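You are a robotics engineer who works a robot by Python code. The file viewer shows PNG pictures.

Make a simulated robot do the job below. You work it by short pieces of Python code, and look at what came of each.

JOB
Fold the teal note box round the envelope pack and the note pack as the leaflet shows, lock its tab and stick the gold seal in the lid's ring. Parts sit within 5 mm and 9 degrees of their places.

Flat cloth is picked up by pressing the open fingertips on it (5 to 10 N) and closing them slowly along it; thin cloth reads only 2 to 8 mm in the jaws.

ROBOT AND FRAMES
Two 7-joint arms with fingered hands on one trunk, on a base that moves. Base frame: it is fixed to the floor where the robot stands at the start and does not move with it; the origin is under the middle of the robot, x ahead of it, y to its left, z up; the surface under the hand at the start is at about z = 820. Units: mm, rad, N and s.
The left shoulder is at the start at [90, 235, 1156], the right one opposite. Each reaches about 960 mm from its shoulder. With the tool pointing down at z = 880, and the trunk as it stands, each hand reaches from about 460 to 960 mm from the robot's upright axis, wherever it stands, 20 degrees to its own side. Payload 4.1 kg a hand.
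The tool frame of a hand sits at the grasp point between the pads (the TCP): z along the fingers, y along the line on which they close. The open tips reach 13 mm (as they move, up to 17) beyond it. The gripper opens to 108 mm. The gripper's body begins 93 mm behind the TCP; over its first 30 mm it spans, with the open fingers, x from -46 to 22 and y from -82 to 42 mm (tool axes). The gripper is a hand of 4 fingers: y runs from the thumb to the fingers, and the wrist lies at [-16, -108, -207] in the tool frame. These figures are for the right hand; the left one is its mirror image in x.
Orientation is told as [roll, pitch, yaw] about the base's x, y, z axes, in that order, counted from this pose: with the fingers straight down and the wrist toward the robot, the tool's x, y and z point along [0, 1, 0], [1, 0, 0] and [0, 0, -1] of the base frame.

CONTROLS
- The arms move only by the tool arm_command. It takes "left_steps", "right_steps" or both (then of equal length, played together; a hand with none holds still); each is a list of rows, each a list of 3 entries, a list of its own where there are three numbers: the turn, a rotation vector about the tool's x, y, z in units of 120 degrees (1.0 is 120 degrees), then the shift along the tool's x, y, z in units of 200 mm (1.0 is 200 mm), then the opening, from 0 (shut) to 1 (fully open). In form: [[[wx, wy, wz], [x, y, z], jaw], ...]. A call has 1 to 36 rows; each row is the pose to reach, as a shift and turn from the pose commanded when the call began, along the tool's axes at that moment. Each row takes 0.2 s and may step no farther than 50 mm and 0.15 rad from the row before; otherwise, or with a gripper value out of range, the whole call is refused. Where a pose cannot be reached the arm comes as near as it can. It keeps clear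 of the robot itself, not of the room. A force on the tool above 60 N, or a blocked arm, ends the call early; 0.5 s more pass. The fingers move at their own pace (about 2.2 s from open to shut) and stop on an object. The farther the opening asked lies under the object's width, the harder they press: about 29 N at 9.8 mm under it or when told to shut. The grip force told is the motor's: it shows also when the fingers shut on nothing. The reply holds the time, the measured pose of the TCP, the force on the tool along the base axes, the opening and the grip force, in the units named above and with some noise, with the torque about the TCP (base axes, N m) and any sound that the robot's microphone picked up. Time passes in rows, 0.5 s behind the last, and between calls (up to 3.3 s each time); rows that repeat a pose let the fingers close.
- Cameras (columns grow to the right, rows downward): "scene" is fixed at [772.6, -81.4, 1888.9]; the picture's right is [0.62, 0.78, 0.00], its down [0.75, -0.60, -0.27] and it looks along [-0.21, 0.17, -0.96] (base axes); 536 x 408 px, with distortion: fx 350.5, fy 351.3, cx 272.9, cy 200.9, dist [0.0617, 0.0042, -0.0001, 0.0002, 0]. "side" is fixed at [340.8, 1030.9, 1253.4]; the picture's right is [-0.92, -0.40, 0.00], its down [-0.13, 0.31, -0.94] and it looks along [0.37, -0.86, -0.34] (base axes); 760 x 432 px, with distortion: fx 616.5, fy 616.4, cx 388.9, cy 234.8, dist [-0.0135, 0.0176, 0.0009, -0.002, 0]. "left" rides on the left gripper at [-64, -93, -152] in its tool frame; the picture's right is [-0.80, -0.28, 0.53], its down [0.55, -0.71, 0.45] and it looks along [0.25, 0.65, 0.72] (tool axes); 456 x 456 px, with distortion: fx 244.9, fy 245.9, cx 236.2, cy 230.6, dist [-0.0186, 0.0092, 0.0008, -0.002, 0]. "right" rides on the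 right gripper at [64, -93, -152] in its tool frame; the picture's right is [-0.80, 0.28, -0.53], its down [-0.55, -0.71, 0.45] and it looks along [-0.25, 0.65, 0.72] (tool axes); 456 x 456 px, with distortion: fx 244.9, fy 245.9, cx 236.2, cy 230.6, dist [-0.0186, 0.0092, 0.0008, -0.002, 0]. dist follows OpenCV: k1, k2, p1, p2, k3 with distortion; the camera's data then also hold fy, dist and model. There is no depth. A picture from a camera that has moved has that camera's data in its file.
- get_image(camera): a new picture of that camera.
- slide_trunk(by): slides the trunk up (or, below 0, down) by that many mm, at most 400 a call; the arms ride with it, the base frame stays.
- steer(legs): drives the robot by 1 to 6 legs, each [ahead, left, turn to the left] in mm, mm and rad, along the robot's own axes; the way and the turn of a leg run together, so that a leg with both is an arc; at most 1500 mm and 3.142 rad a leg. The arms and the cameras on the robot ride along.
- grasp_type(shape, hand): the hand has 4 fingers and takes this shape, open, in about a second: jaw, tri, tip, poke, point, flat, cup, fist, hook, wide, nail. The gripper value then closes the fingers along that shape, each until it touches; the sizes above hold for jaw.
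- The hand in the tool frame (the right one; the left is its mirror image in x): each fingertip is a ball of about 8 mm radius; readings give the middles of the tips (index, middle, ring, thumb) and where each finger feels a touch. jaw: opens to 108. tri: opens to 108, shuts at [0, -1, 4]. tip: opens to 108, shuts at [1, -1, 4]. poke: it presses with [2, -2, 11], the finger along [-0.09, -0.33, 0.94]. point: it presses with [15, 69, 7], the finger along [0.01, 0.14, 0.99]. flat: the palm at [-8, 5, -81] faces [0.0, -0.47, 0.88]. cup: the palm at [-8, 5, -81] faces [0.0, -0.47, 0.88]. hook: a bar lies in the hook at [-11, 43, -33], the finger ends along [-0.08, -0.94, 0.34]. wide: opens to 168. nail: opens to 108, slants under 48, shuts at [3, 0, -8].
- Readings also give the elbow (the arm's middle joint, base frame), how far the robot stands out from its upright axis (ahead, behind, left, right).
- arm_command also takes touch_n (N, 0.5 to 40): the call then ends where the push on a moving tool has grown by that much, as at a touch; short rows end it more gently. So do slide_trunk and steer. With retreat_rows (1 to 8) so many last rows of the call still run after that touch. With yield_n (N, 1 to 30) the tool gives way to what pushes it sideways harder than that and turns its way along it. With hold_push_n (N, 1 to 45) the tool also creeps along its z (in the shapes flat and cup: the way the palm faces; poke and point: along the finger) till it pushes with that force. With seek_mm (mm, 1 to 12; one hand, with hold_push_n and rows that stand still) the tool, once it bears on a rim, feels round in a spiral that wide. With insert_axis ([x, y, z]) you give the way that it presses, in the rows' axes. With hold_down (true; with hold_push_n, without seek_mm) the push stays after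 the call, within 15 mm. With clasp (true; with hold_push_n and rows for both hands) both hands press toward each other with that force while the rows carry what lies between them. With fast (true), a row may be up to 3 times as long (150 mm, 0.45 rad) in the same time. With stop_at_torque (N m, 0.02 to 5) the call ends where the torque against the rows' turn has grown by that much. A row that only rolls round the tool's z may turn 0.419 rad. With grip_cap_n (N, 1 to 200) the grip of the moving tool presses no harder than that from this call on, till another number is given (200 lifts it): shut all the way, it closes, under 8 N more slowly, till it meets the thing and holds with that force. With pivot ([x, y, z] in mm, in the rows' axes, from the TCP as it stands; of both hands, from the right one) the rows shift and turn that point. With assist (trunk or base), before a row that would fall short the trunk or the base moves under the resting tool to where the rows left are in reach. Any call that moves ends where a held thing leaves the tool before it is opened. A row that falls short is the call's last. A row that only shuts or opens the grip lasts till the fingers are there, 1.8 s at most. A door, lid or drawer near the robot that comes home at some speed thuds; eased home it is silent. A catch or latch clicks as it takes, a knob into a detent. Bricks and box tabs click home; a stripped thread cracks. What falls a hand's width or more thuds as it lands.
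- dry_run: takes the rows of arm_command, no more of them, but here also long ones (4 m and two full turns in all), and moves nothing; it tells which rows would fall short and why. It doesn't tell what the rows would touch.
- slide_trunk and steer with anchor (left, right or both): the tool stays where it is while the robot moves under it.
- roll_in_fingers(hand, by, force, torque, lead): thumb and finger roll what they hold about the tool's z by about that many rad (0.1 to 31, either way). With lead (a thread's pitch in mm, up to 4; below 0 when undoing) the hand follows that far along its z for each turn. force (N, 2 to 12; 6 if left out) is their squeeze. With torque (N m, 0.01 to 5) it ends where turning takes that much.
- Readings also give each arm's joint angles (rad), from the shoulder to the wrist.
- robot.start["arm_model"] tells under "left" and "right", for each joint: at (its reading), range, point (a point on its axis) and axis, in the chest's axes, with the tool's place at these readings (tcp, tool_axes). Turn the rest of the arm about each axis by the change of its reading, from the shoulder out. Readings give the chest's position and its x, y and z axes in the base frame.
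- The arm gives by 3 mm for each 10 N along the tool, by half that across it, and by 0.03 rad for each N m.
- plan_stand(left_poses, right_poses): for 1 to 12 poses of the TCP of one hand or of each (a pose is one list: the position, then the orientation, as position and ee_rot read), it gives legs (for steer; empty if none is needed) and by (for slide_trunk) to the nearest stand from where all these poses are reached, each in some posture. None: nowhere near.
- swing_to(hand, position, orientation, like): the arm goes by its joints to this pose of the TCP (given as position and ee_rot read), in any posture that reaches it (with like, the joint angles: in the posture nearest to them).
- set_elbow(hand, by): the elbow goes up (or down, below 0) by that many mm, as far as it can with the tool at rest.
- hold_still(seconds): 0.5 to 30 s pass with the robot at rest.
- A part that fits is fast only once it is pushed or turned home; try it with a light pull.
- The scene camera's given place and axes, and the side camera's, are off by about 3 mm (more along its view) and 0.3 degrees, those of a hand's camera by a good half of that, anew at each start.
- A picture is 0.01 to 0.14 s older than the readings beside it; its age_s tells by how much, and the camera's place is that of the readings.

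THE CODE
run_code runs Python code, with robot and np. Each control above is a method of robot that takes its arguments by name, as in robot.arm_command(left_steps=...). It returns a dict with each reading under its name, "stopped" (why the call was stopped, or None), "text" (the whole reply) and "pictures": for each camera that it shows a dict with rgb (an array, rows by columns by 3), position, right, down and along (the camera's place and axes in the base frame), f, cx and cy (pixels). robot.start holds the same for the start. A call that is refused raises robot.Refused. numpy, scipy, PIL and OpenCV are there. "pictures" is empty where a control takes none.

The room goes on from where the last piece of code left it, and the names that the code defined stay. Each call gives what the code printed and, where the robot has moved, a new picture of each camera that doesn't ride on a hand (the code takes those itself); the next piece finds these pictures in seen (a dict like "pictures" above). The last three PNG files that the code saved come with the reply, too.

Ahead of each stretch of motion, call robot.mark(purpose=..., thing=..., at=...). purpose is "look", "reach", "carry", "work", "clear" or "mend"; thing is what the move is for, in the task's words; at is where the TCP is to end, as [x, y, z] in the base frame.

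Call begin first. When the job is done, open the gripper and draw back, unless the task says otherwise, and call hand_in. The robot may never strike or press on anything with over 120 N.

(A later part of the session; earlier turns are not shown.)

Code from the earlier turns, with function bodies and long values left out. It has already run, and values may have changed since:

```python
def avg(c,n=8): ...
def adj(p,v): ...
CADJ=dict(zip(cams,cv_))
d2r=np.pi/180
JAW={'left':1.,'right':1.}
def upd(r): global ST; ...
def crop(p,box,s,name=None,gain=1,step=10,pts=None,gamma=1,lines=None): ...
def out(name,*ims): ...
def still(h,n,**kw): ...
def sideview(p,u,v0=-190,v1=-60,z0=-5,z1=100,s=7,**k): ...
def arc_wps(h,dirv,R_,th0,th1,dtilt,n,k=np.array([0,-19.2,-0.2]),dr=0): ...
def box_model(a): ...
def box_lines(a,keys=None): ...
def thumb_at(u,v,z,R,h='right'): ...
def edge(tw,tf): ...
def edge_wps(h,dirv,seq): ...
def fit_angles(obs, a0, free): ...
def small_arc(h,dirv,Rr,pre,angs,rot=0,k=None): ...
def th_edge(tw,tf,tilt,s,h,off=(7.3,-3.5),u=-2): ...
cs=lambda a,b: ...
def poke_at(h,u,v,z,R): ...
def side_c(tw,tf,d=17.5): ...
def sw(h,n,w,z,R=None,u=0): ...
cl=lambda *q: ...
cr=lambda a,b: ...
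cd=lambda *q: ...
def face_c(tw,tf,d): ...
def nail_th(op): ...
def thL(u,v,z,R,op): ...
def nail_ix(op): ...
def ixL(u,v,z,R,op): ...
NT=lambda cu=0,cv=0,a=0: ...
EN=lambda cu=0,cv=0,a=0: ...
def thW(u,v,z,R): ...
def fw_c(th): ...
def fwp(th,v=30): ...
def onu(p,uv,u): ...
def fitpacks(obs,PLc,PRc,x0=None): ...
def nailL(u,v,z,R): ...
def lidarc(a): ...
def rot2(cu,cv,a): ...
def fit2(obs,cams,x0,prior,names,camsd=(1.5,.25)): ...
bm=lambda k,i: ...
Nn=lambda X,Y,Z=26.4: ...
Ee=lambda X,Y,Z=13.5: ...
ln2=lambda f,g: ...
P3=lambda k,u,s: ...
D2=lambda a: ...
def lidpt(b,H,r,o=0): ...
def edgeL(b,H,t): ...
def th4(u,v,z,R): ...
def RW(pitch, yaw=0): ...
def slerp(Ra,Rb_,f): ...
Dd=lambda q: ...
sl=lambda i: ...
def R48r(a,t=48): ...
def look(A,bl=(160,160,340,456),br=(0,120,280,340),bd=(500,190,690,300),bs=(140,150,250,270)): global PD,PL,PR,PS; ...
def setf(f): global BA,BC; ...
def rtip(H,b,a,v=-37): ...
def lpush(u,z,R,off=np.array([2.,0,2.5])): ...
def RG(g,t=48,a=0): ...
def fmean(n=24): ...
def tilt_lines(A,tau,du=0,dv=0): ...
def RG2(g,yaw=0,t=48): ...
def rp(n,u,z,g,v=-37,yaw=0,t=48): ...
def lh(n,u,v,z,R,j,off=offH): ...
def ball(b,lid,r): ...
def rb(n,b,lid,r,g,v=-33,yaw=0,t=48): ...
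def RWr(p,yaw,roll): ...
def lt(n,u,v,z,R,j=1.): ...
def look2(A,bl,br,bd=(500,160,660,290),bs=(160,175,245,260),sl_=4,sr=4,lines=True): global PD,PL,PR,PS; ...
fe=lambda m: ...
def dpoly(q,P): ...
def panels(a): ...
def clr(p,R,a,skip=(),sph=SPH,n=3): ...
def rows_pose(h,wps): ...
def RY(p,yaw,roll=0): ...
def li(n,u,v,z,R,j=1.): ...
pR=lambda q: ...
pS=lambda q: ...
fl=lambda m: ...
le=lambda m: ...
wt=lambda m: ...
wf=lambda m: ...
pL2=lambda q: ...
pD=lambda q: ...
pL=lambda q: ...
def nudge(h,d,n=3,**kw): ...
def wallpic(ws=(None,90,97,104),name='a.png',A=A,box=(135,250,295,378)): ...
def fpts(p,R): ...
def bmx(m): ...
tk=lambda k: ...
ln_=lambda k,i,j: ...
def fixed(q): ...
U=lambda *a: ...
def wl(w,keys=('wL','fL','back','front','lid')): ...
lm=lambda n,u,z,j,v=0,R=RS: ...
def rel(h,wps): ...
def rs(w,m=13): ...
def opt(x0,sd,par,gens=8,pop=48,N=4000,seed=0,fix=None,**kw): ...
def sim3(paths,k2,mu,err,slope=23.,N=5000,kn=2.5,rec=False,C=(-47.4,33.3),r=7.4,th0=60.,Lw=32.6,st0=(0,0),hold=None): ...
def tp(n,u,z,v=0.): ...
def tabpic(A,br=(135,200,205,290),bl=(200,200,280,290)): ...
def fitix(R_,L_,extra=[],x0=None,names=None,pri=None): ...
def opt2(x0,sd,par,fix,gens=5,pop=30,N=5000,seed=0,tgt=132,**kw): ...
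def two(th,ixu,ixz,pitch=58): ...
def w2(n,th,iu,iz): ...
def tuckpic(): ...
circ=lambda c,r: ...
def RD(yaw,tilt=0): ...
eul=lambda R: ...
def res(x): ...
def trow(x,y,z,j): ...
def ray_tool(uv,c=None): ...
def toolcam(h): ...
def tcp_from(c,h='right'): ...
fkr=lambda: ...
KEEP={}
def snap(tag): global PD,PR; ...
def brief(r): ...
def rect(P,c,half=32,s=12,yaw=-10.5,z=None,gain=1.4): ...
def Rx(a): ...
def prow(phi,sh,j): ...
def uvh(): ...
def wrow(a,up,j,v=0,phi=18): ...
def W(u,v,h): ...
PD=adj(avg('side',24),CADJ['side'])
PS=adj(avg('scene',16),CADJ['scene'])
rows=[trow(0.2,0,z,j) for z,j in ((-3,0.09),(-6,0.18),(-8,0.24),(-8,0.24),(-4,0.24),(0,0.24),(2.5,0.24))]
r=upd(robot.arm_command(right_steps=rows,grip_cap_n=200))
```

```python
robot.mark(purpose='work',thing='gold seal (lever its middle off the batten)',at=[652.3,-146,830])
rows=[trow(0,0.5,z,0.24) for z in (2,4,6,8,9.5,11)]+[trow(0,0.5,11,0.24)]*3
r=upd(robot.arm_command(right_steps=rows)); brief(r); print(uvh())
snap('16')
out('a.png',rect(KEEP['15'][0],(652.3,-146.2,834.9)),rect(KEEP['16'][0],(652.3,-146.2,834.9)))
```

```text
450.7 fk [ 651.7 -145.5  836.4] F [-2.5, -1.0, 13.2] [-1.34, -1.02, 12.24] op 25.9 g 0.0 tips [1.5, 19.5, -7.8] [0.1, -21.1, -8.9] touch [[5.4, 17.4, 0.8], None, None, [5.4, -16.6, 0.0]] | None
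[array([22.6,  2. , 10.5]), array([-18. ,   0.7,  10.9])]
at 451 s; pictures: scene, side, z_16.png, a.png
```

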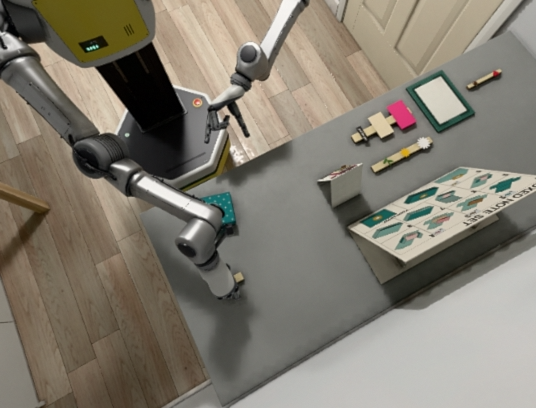

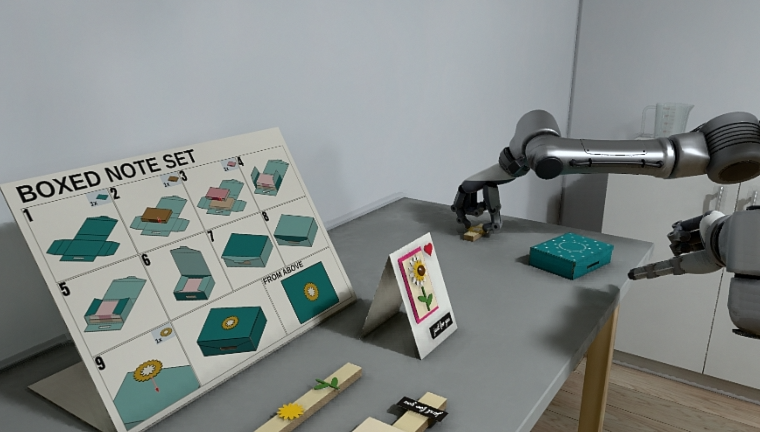

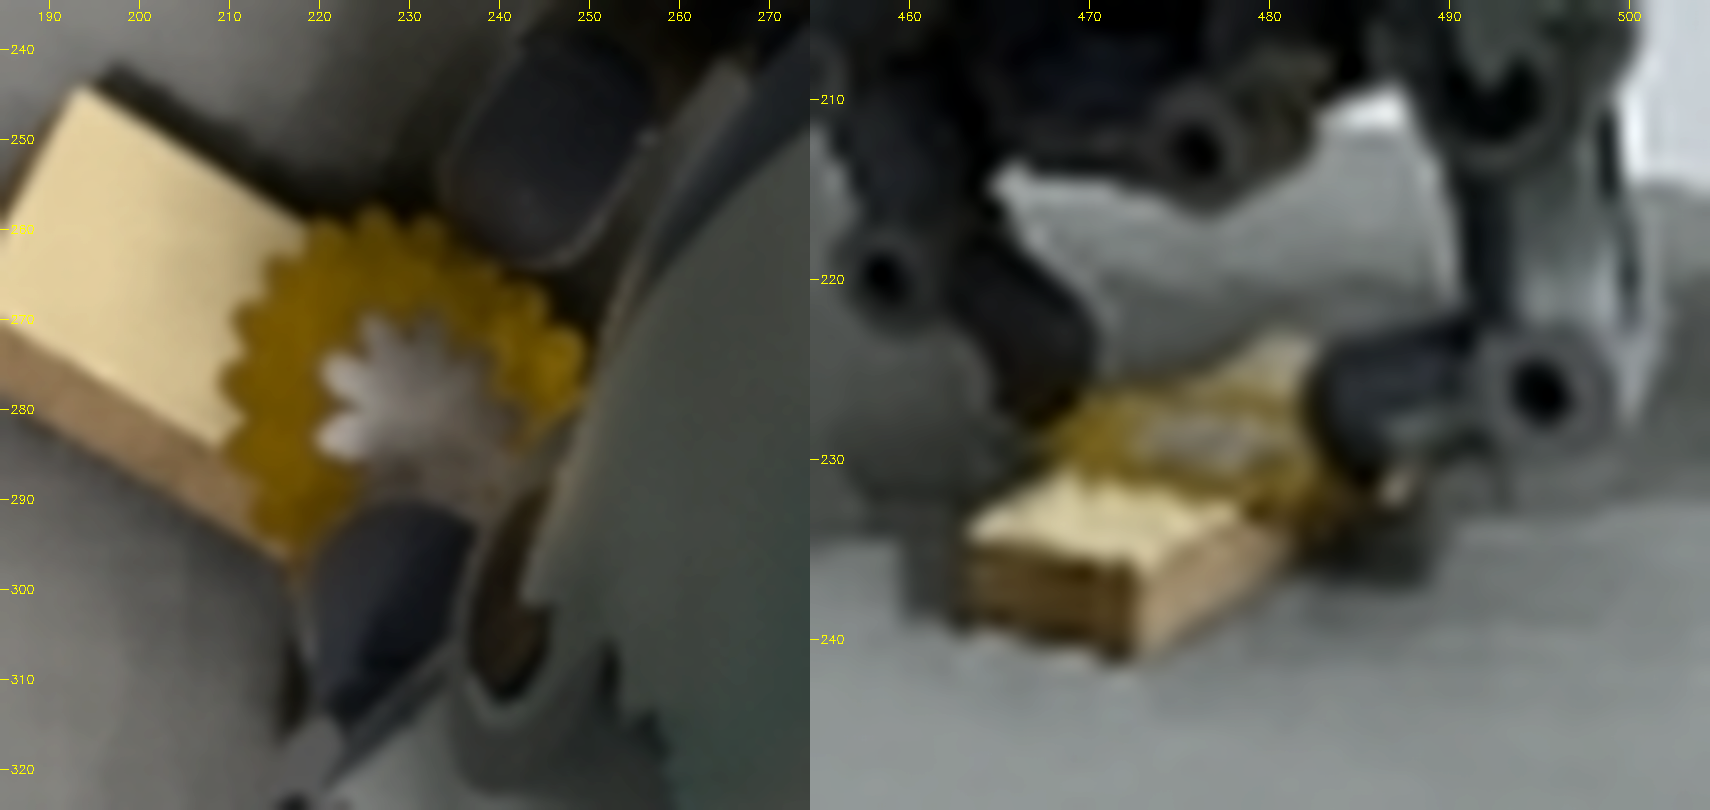

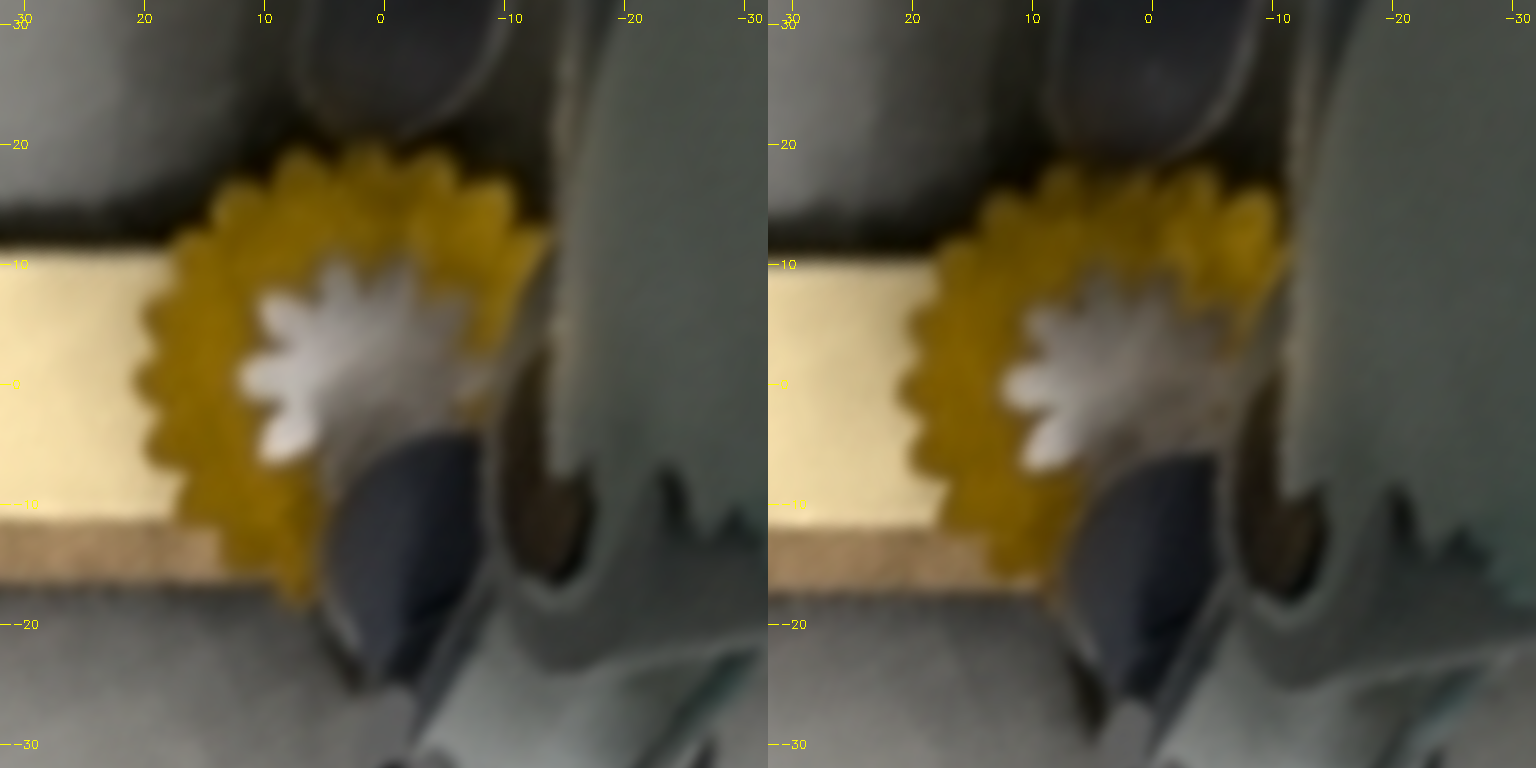

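```python
rows=[trow(-0.1*z,-0.25*z,z,0.24) for z in (1.5,3,4.5,6,7.5,9,10)]+[trow(-1,-2.5,10,0.24)]*3
r=upd(robot.arm_command(right_steps=rows)); brief(r); print(uvh())
snap('17')
out('a.png',rect(KEEP['16'][0],(652.3,-146.2,834.9)),rect(KEEP['17'][0],(652.3,-146.2,834.9)))
```

```text
453.2 fk [ 650.4 -144.2  837.9] F [2.3, -1.0, 28.3] [1.39, -1.81, 28.7] op 25.1 g 0.1 tips [0.8, 20.2, -8.3] [0.1, -21.1, -8.9] touch [[4.2, 17.7, 1.1], None, None, [4.7, -16.4, 0.1]] | None
[array([21.7,  2.5, 12.8]), array([-19.6,   1.7,  12.3])]
at 453 s; pictures: scene, side, z_17.png, a.png
```

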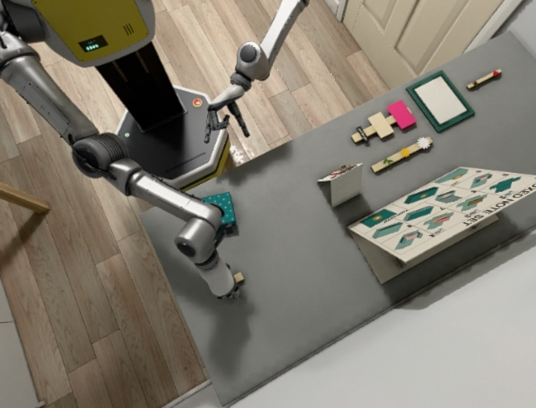

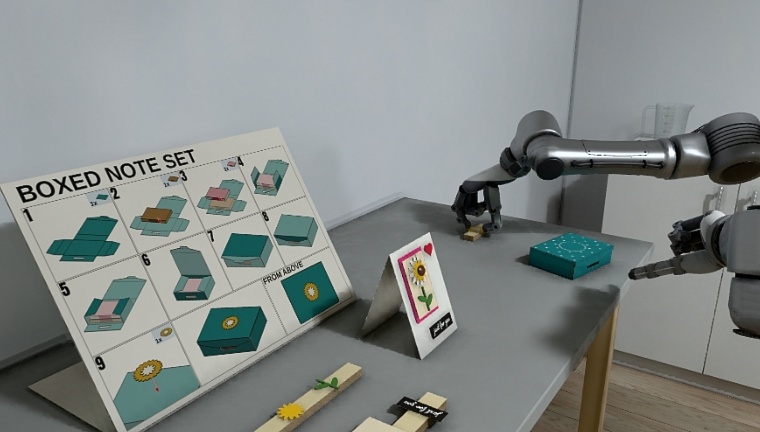

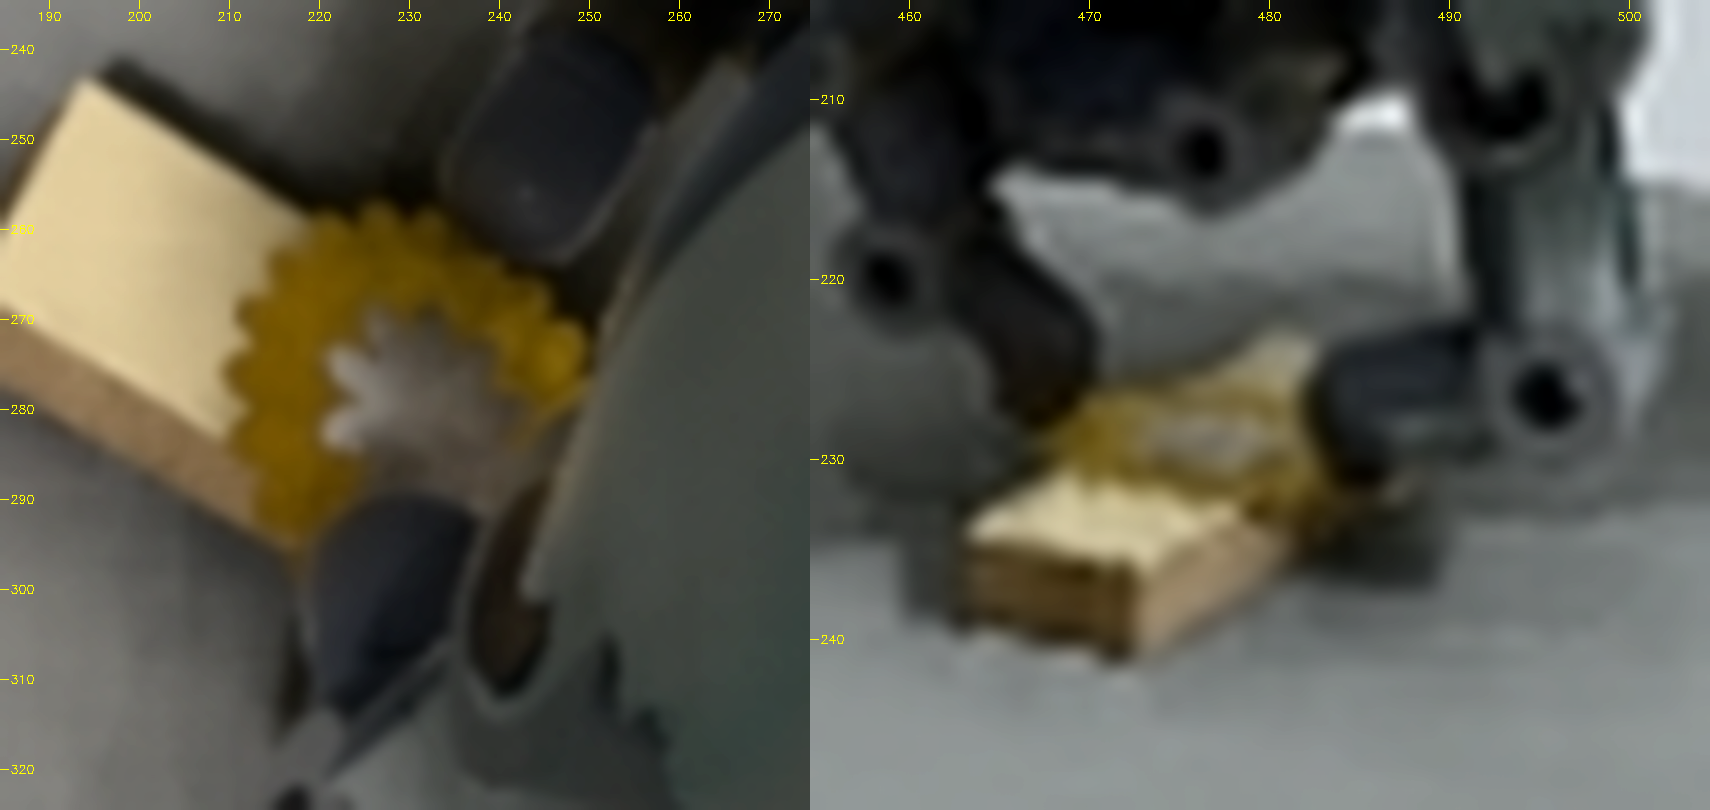

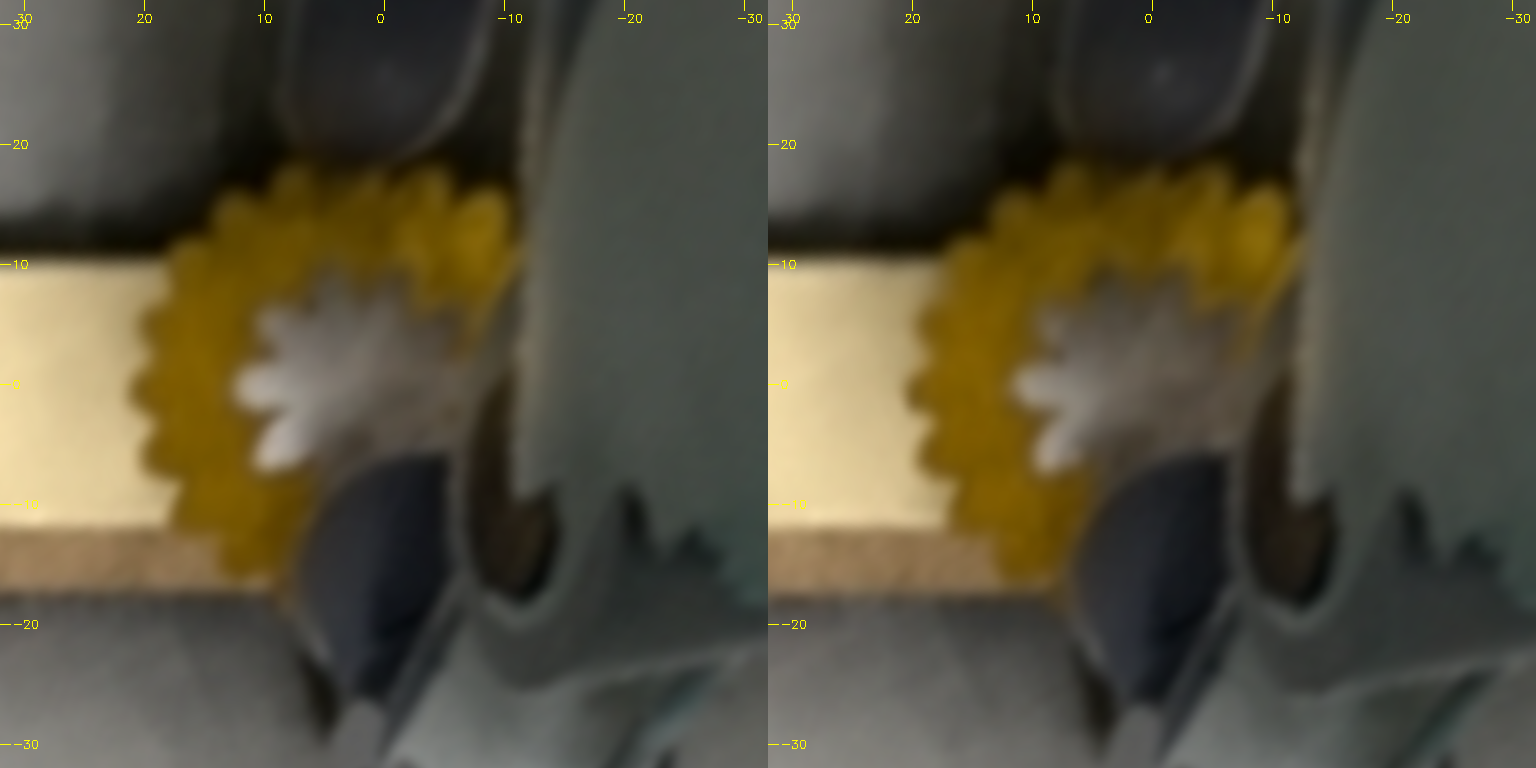

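```python
robot.mark(purpose='reach',thing='gold seal',at=[652.3,-146,825])
def tr(x,y,z,j,phi=0): 
    w=trow(x,y,z,j); w[0]=[-phi/120,0,0]; return w
rows=[tr(0.2,0.8,-8,0.24),tr(0.4,1.8,-16,0.24),tr(0.5,2.6,-22,0.27),tr(0.5,2.6,-23,0.36,0.5),tr(0.5,2.6,-21,0.42,1),tr(0.5,2.6,-16,0.42,1.5),tr(0.5,2.6,-12.5,0.42,1.5),tr(0.5,2.6,-12.5,0.42,1.5)]
r=upd(robot.arm_command(right_steps=rows)); brief(r); print(uvh())
rows=[tr(0,0,0,0.28)]*3+[tr(0,0,z,0.28) for z in (0.8,1.6,2.4,3.2,4.0)]+[tr(0,0,4,0.28)]*2
r=upd(robot.arm_command(right_steps=rows,grip_cap_n=3)); JAW['right']=0.28; brief(r); print(uvh())
snap('18')
out('a.png',rect(KEEP['17'][0],(652.3,-146.2,834.9)),rect(KEEP['18'][0],(652.3,-146.2,834.9)))
```

```text
454.9 fk [ 650.3 -145.5  831.4] F [-0.3, -1.0, 1.0] None op 44.2 g 0.0 tips [0.0, 31.2, -7.1] [-1.8, -30.7, -8.5] touch None | None
[array([32.8,  0.4,  5.6]), array([-29.1,  -1.3,   4.9])]
457.5 fk [ 650.  -145.1  830. ] F [-0.9, 0.6, 3.7] [-0.08, 0.11, 3.07] op 36.9 g 3.2 tips [0.9, 25.7, -7.6] [-0.6, -26.0, -9.4] touch [[-0.3, 20.8, -6.9], None, None, [0.2, -20.1, -8.0]] | None
[array([26.9,  1.7,  4.5]), array([-24.8,   0.2,   4.5])]
at 458 s; pictures: scene, side, z_18.png, a.png
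```

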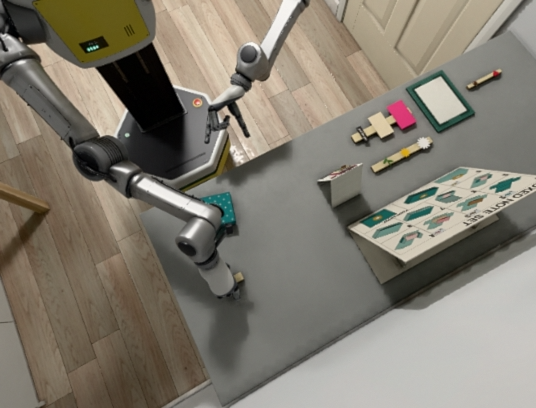

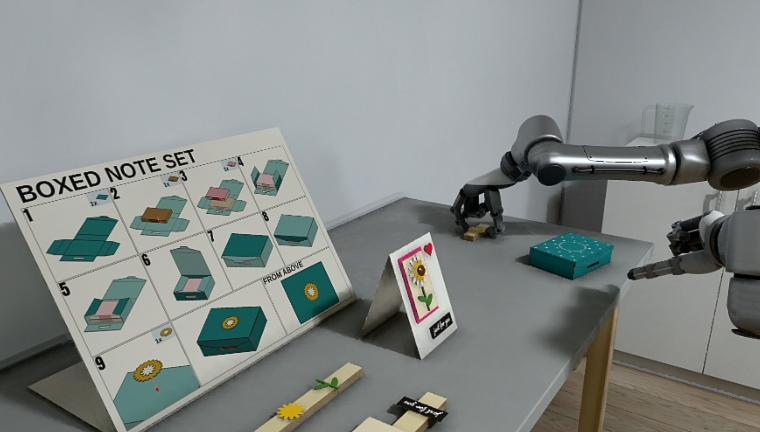

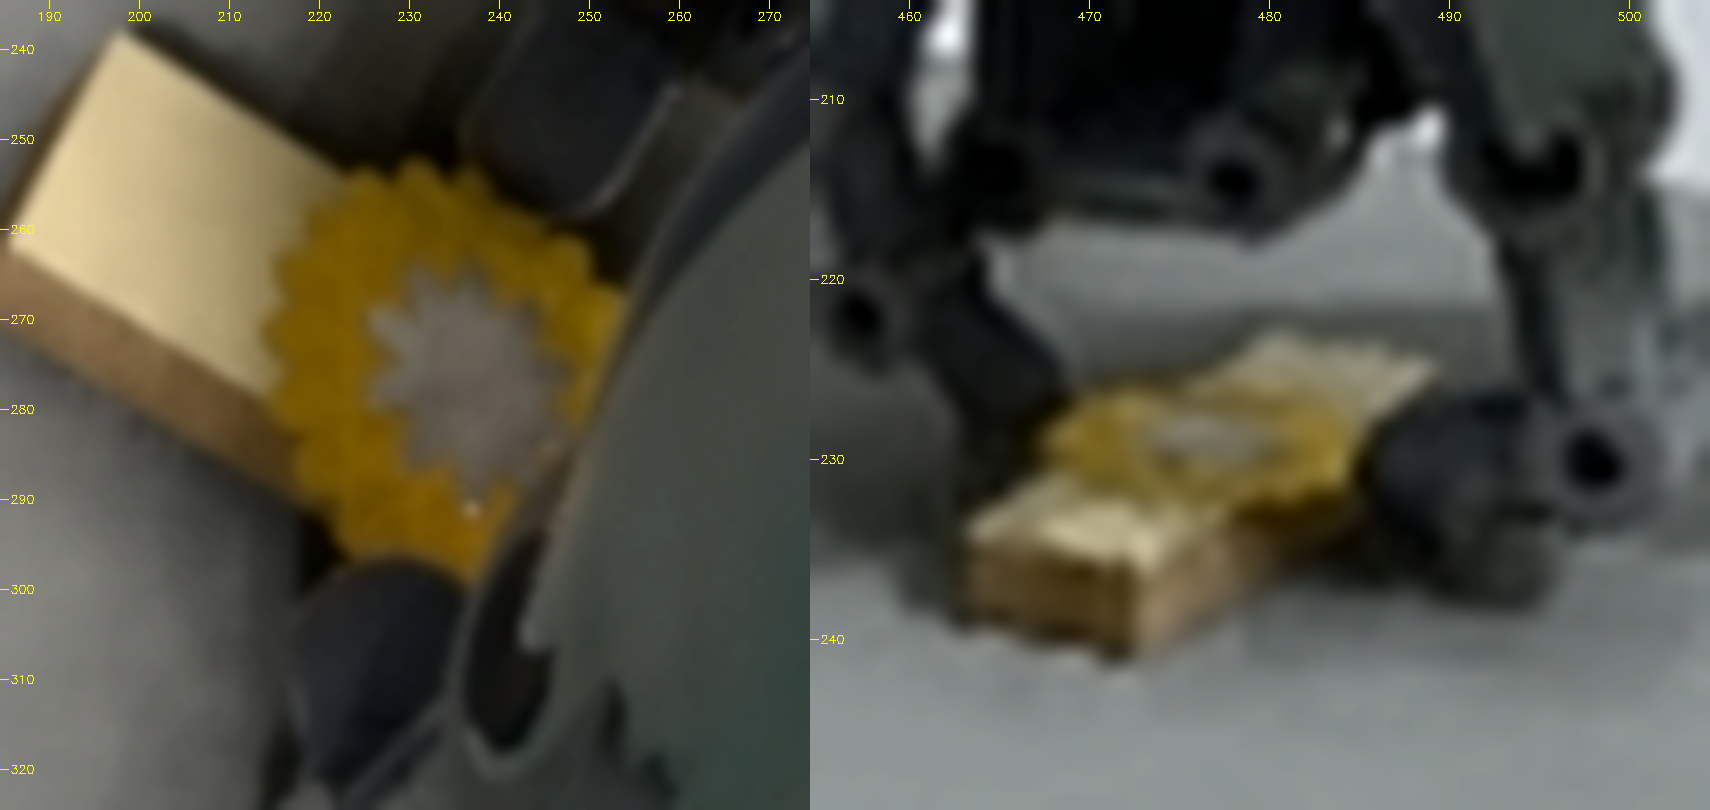

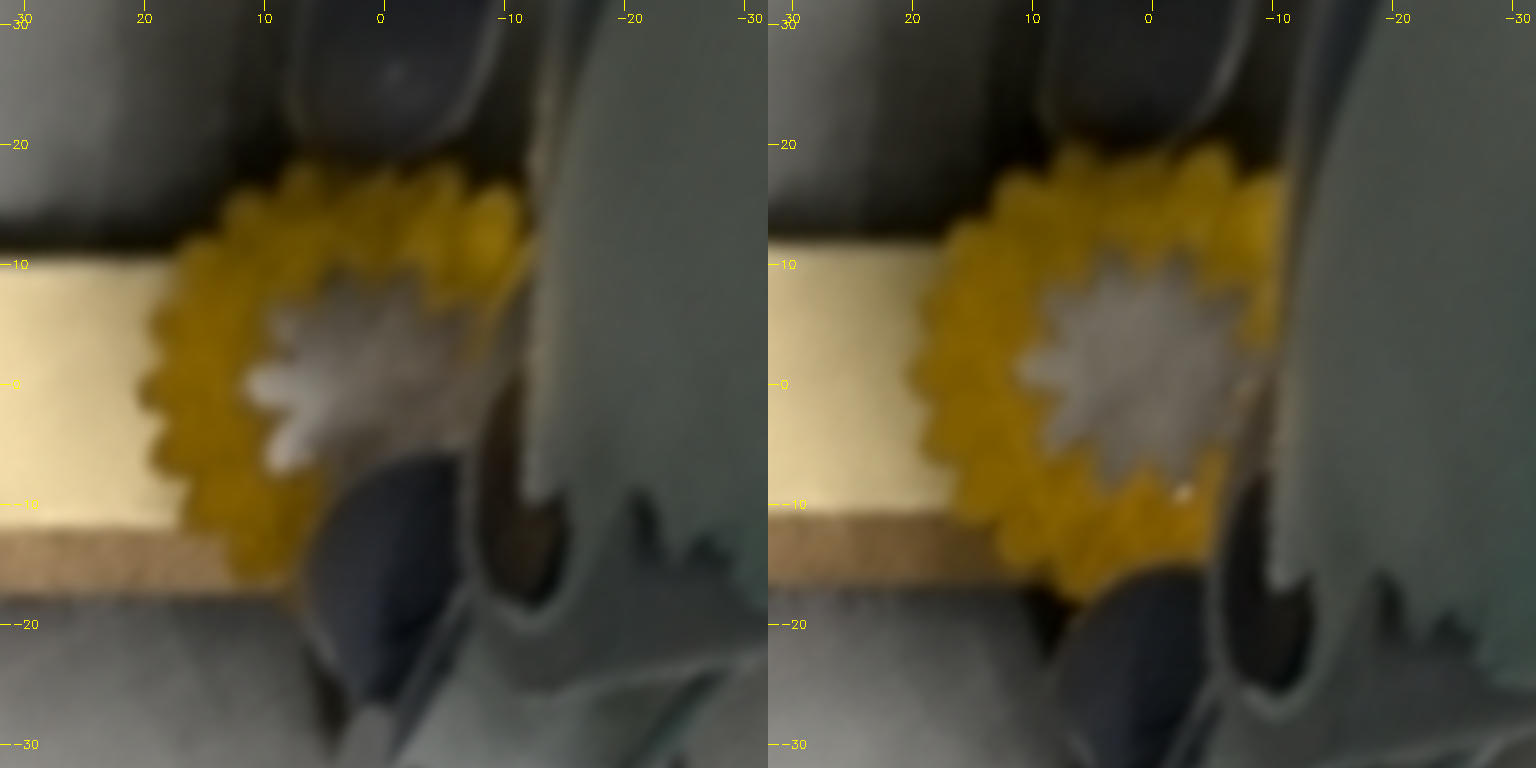

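```python
robot.mark(purpose='carry',thing='gold seal',at=[652.3,-146,831])
rows=[tr(0,0,0,0.15)]*4+[tr(0,0,-z,0.15) for z in (1,2,3,4,5)]+[tr(0,0,-5,0.15)]*3
r=upd(robot.arm_command(right_steps=rows,grip_cap_n=25)); JAW['right']=0.15; brief(r); print(uvh()); print([k for k in r.keys() if 'sound' in k], r['text'][-150:])
snap('19')
out('a.png',rect(KEEP['18'][0],(652.3,-146.2,834.9)),rect(KEEP['19'][0],(652.3,-146.2,834.9)))
```

```text
460.4 fk [ 648.  -145.4  833.6] F [-4.7, 2.5, 3.5] [-2.67, 2.34, 3.62] op 25.0 g 23.2 tips [4.0, 19.0, -7.2] [-0.7, -21.3, -9.1] touch [[0.1, 19.1, -0.2], None, None, [-1.5, -19.2, -2.3]] | None
[array([18.4,  3.9,  7.4]), array([-21.9,  -0.6,   8. ])]
[] , 289.0, 677.0, 311.0]
chest position: [-202.3, 22.1, 1143.7]
chest axes: [[0.9858, -0.1677, -0.003], [0.1677, 0.9858, -0.002], [0.0033, 0.0015, 1.0]]
at 460 s; pictures: scene, side, z_19.png, a.png
```

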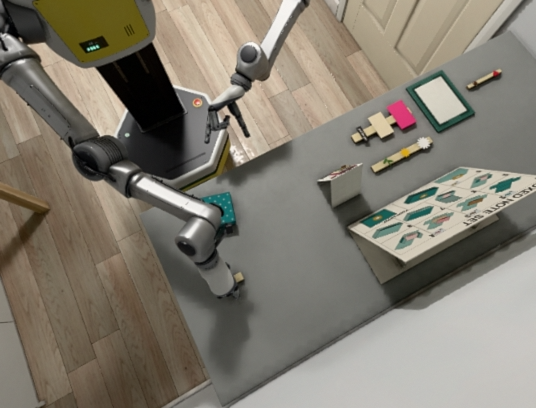

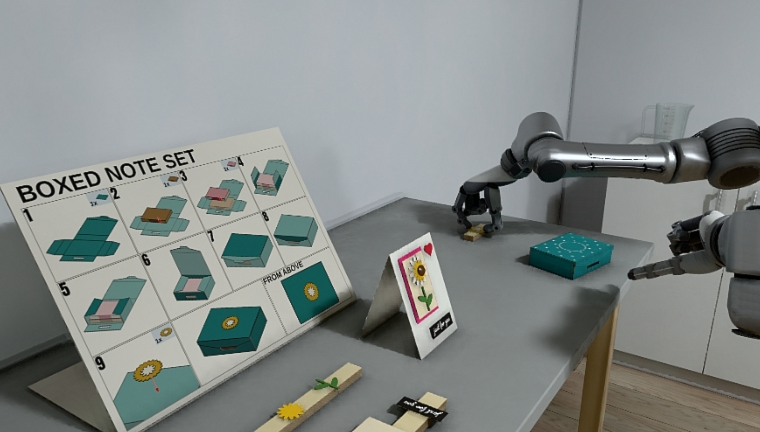

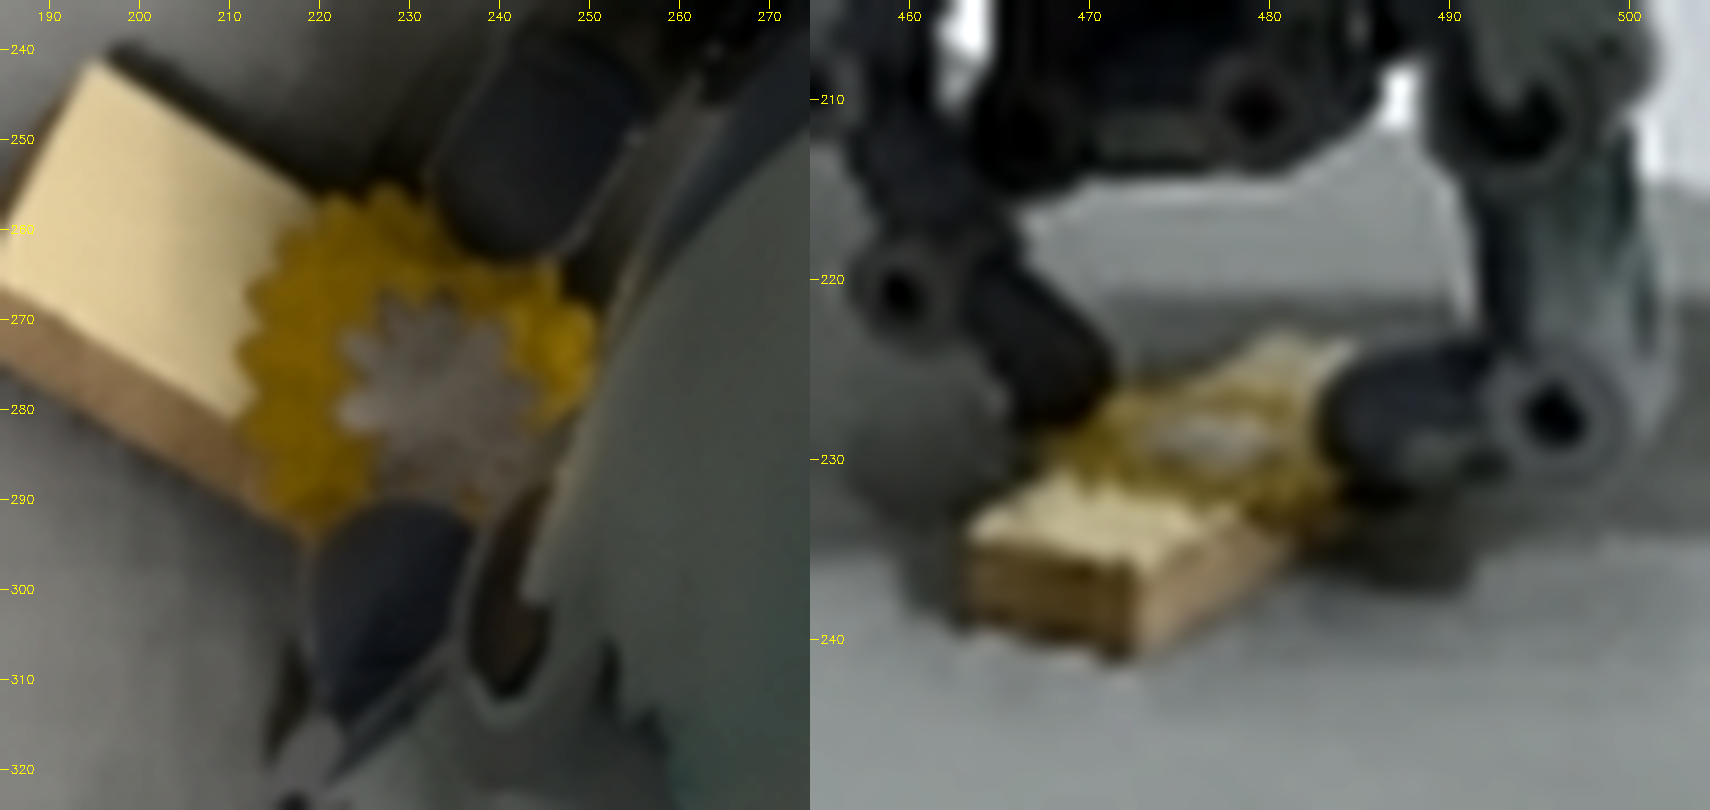

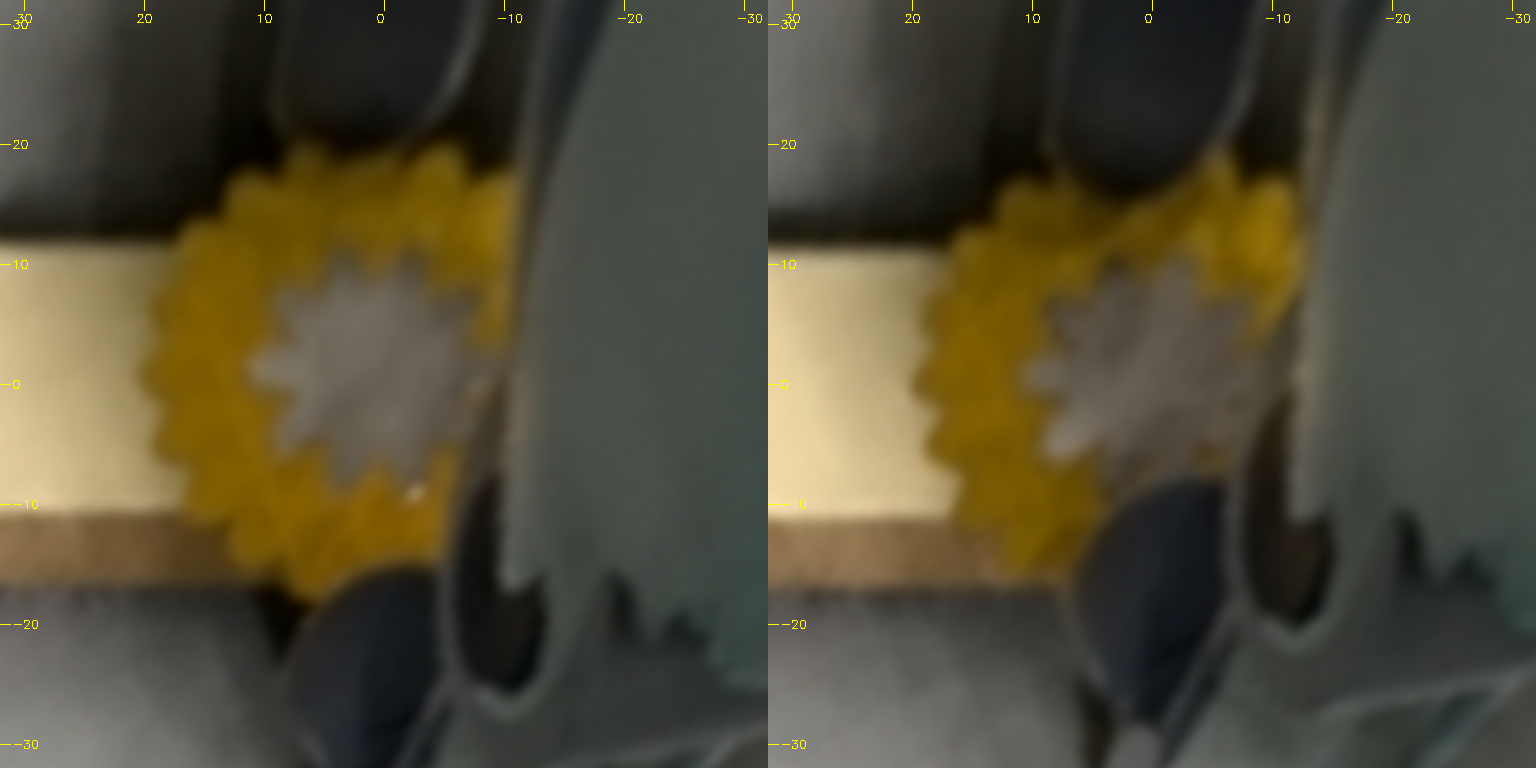

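```python
rows=[tr(0,0,-z,0.15) for z in (1,2,3,4,5,6)]+[tr(0,0,-6,0.15)]*3
r=upd(robot.arm_command(right_steps=rows)); brief(r); print(uvh())
snap('20')
out('a.png',rect(KEEP['19'][0],(652.3,-146.2,834.9)),rect(KEEP['20'][0],(652.3,-146.2,834.9)))
```

```text
461.4 fk [ 648.3 -143.9  836.1] F [0.4, 0.9, 4.3] None op 16.1 g 0.1 tips [2.9, 12.8, -8.7] [1.6, -15.0, -9.8] touch [[7.1, 9.8, -1.3], None, None, [6.1, -9.3, -0.4]] | stopped in row 3 (right hand): the held thing left the tool; the commanded pose is now the measured one
[array([12.1,  4.5, 11.2]), array([-15.7,   3.3,  11.4])]
at 461 s; pictures: scene, side, z_20.png, a.png
```

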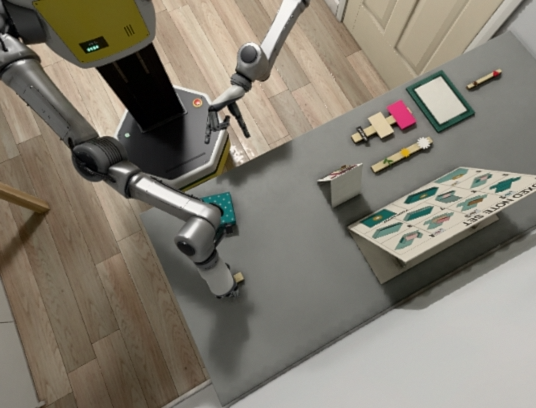

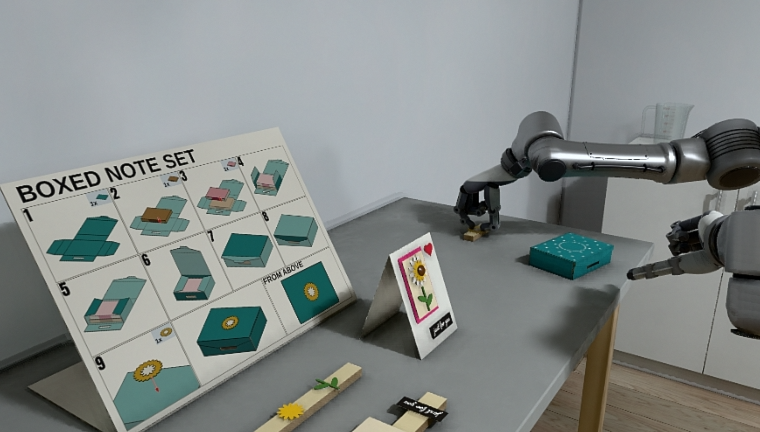

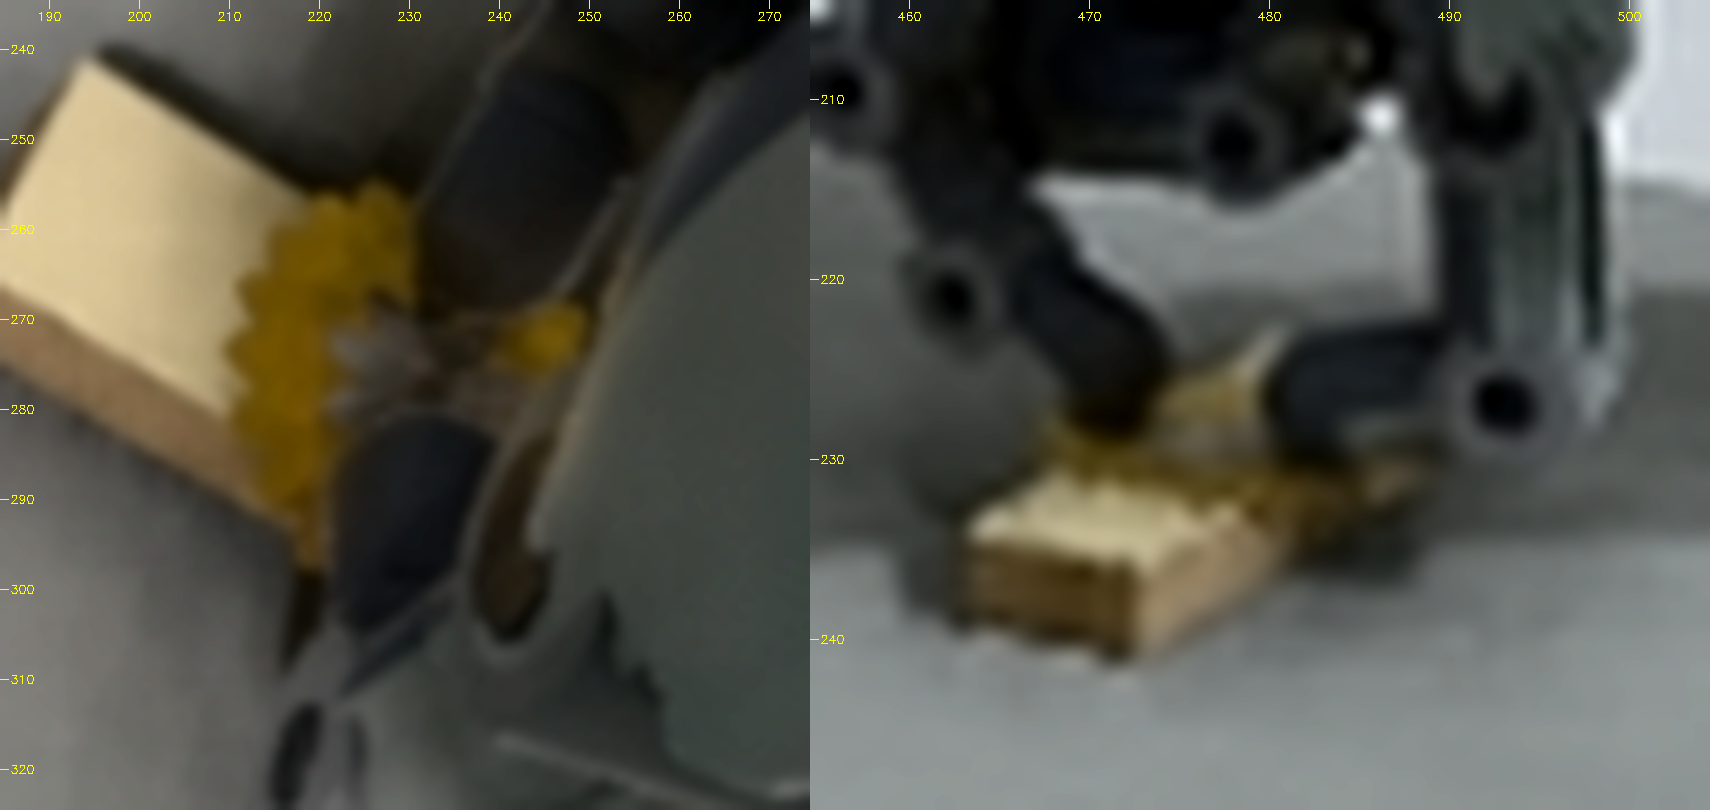

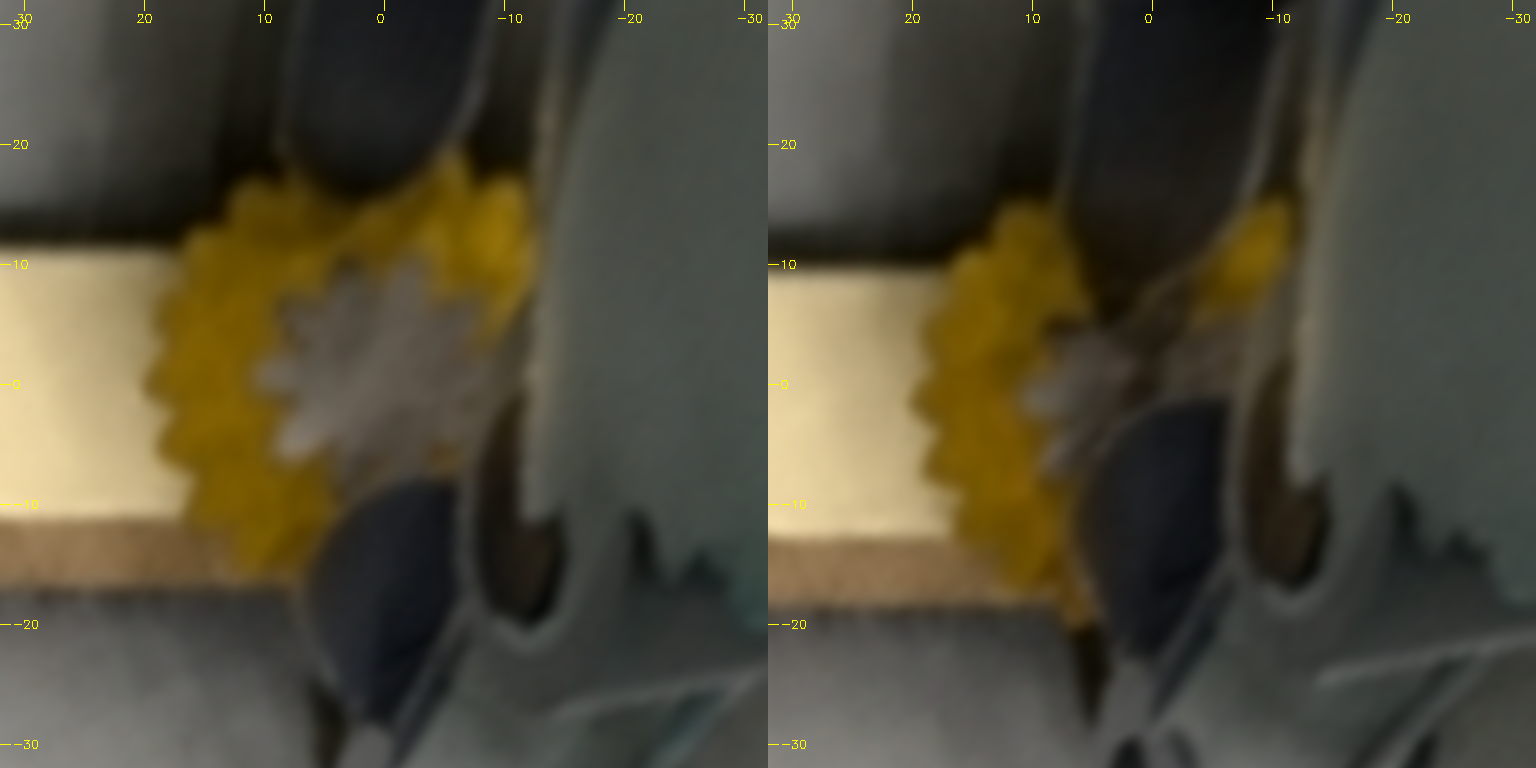

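```python
def thumb_t(op): return np.array([0.0,-(7.2+0.53*op),-9.0])
def Rt(phi): # columns: tool x,y,z in (u,v,h)
    s,c=np.sin(phi*d2r),np.cos(phi*d2r); return np.array([[0,1,0],[c,0,s],[s,0,-c]]).T
def plan(cur,wps):
    """cur: (u,v,z,phi) of the commanded TCP; wps: (thumb u, thumb z, TCP v, phi, opening)"""
    p0=np.array(cur[:3],float); R_=Rt(cur[3]); rows=[]
    for tu,tz,v,phi,op in wps:
        p=np.array([tu,0,tz])-Rt(phi)@thumb_t(max(op,1.5)); p[1]=v
        rows.append(prow(phi-cur[3],R_.T@(p-p0),op/108))
    return rows,(p[0],p[1],p[2],phi)
CUR=(-0.4,1.3,836.1,1.5)
wps=[(-16.5,849,1,1.5,18),(-22,851.5,0.5,1.5,27),(-26.5,851.5,0,1.5,36),(-30.8,850,0,1.5,45),(-30.8,843,0,1.5,45),(-30.8,836,0,1.5,45),(-30,834.6,0,1.5,45),(-25.5,834.6,0,1.5,45),(-21.5,835.3,0,3,45),(-19.8,837.3,-0.3,9,42),(-18.8,839.3,-0.6,15,37),(-18.4,840,-1,18,32),(-18.4,840,-1,18,32)]
rows,CUR2=plan(CUR,wps)
print(robot.dry_run(right_steps=rows)['text'][:60])
robot.mark(purpose='mend',thing='near edge of the gold seal',at=[660,-149,835])
r=upd(robot.arm_command(right_steps=rows,grip_cap_n=200)); JAW['right']=rows[-1][2]; CUR=CUR2; brief(r); print(uvh(),CUR)
snap('21')
```

```text
every row is in reach
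right fingertips at the last pose, as 
465.6 fk [ 654.9 -147.9  836.3] F [0.3, 0.0, -0.7] None op 32.0 g 0.1 tips [1.1, 23.9, -7.7] [-1.1, -25.7, -9.8] touch None | None
[array([27.2, -0.1, 17. ]), array([-20.6,  -2.1,   3.7])] (np.float64(7.358678383065438), np.float64(-1.0), np.float64(838.9063419374423), 18)
at 466 s; pictures: scene, side, z_21.png
```

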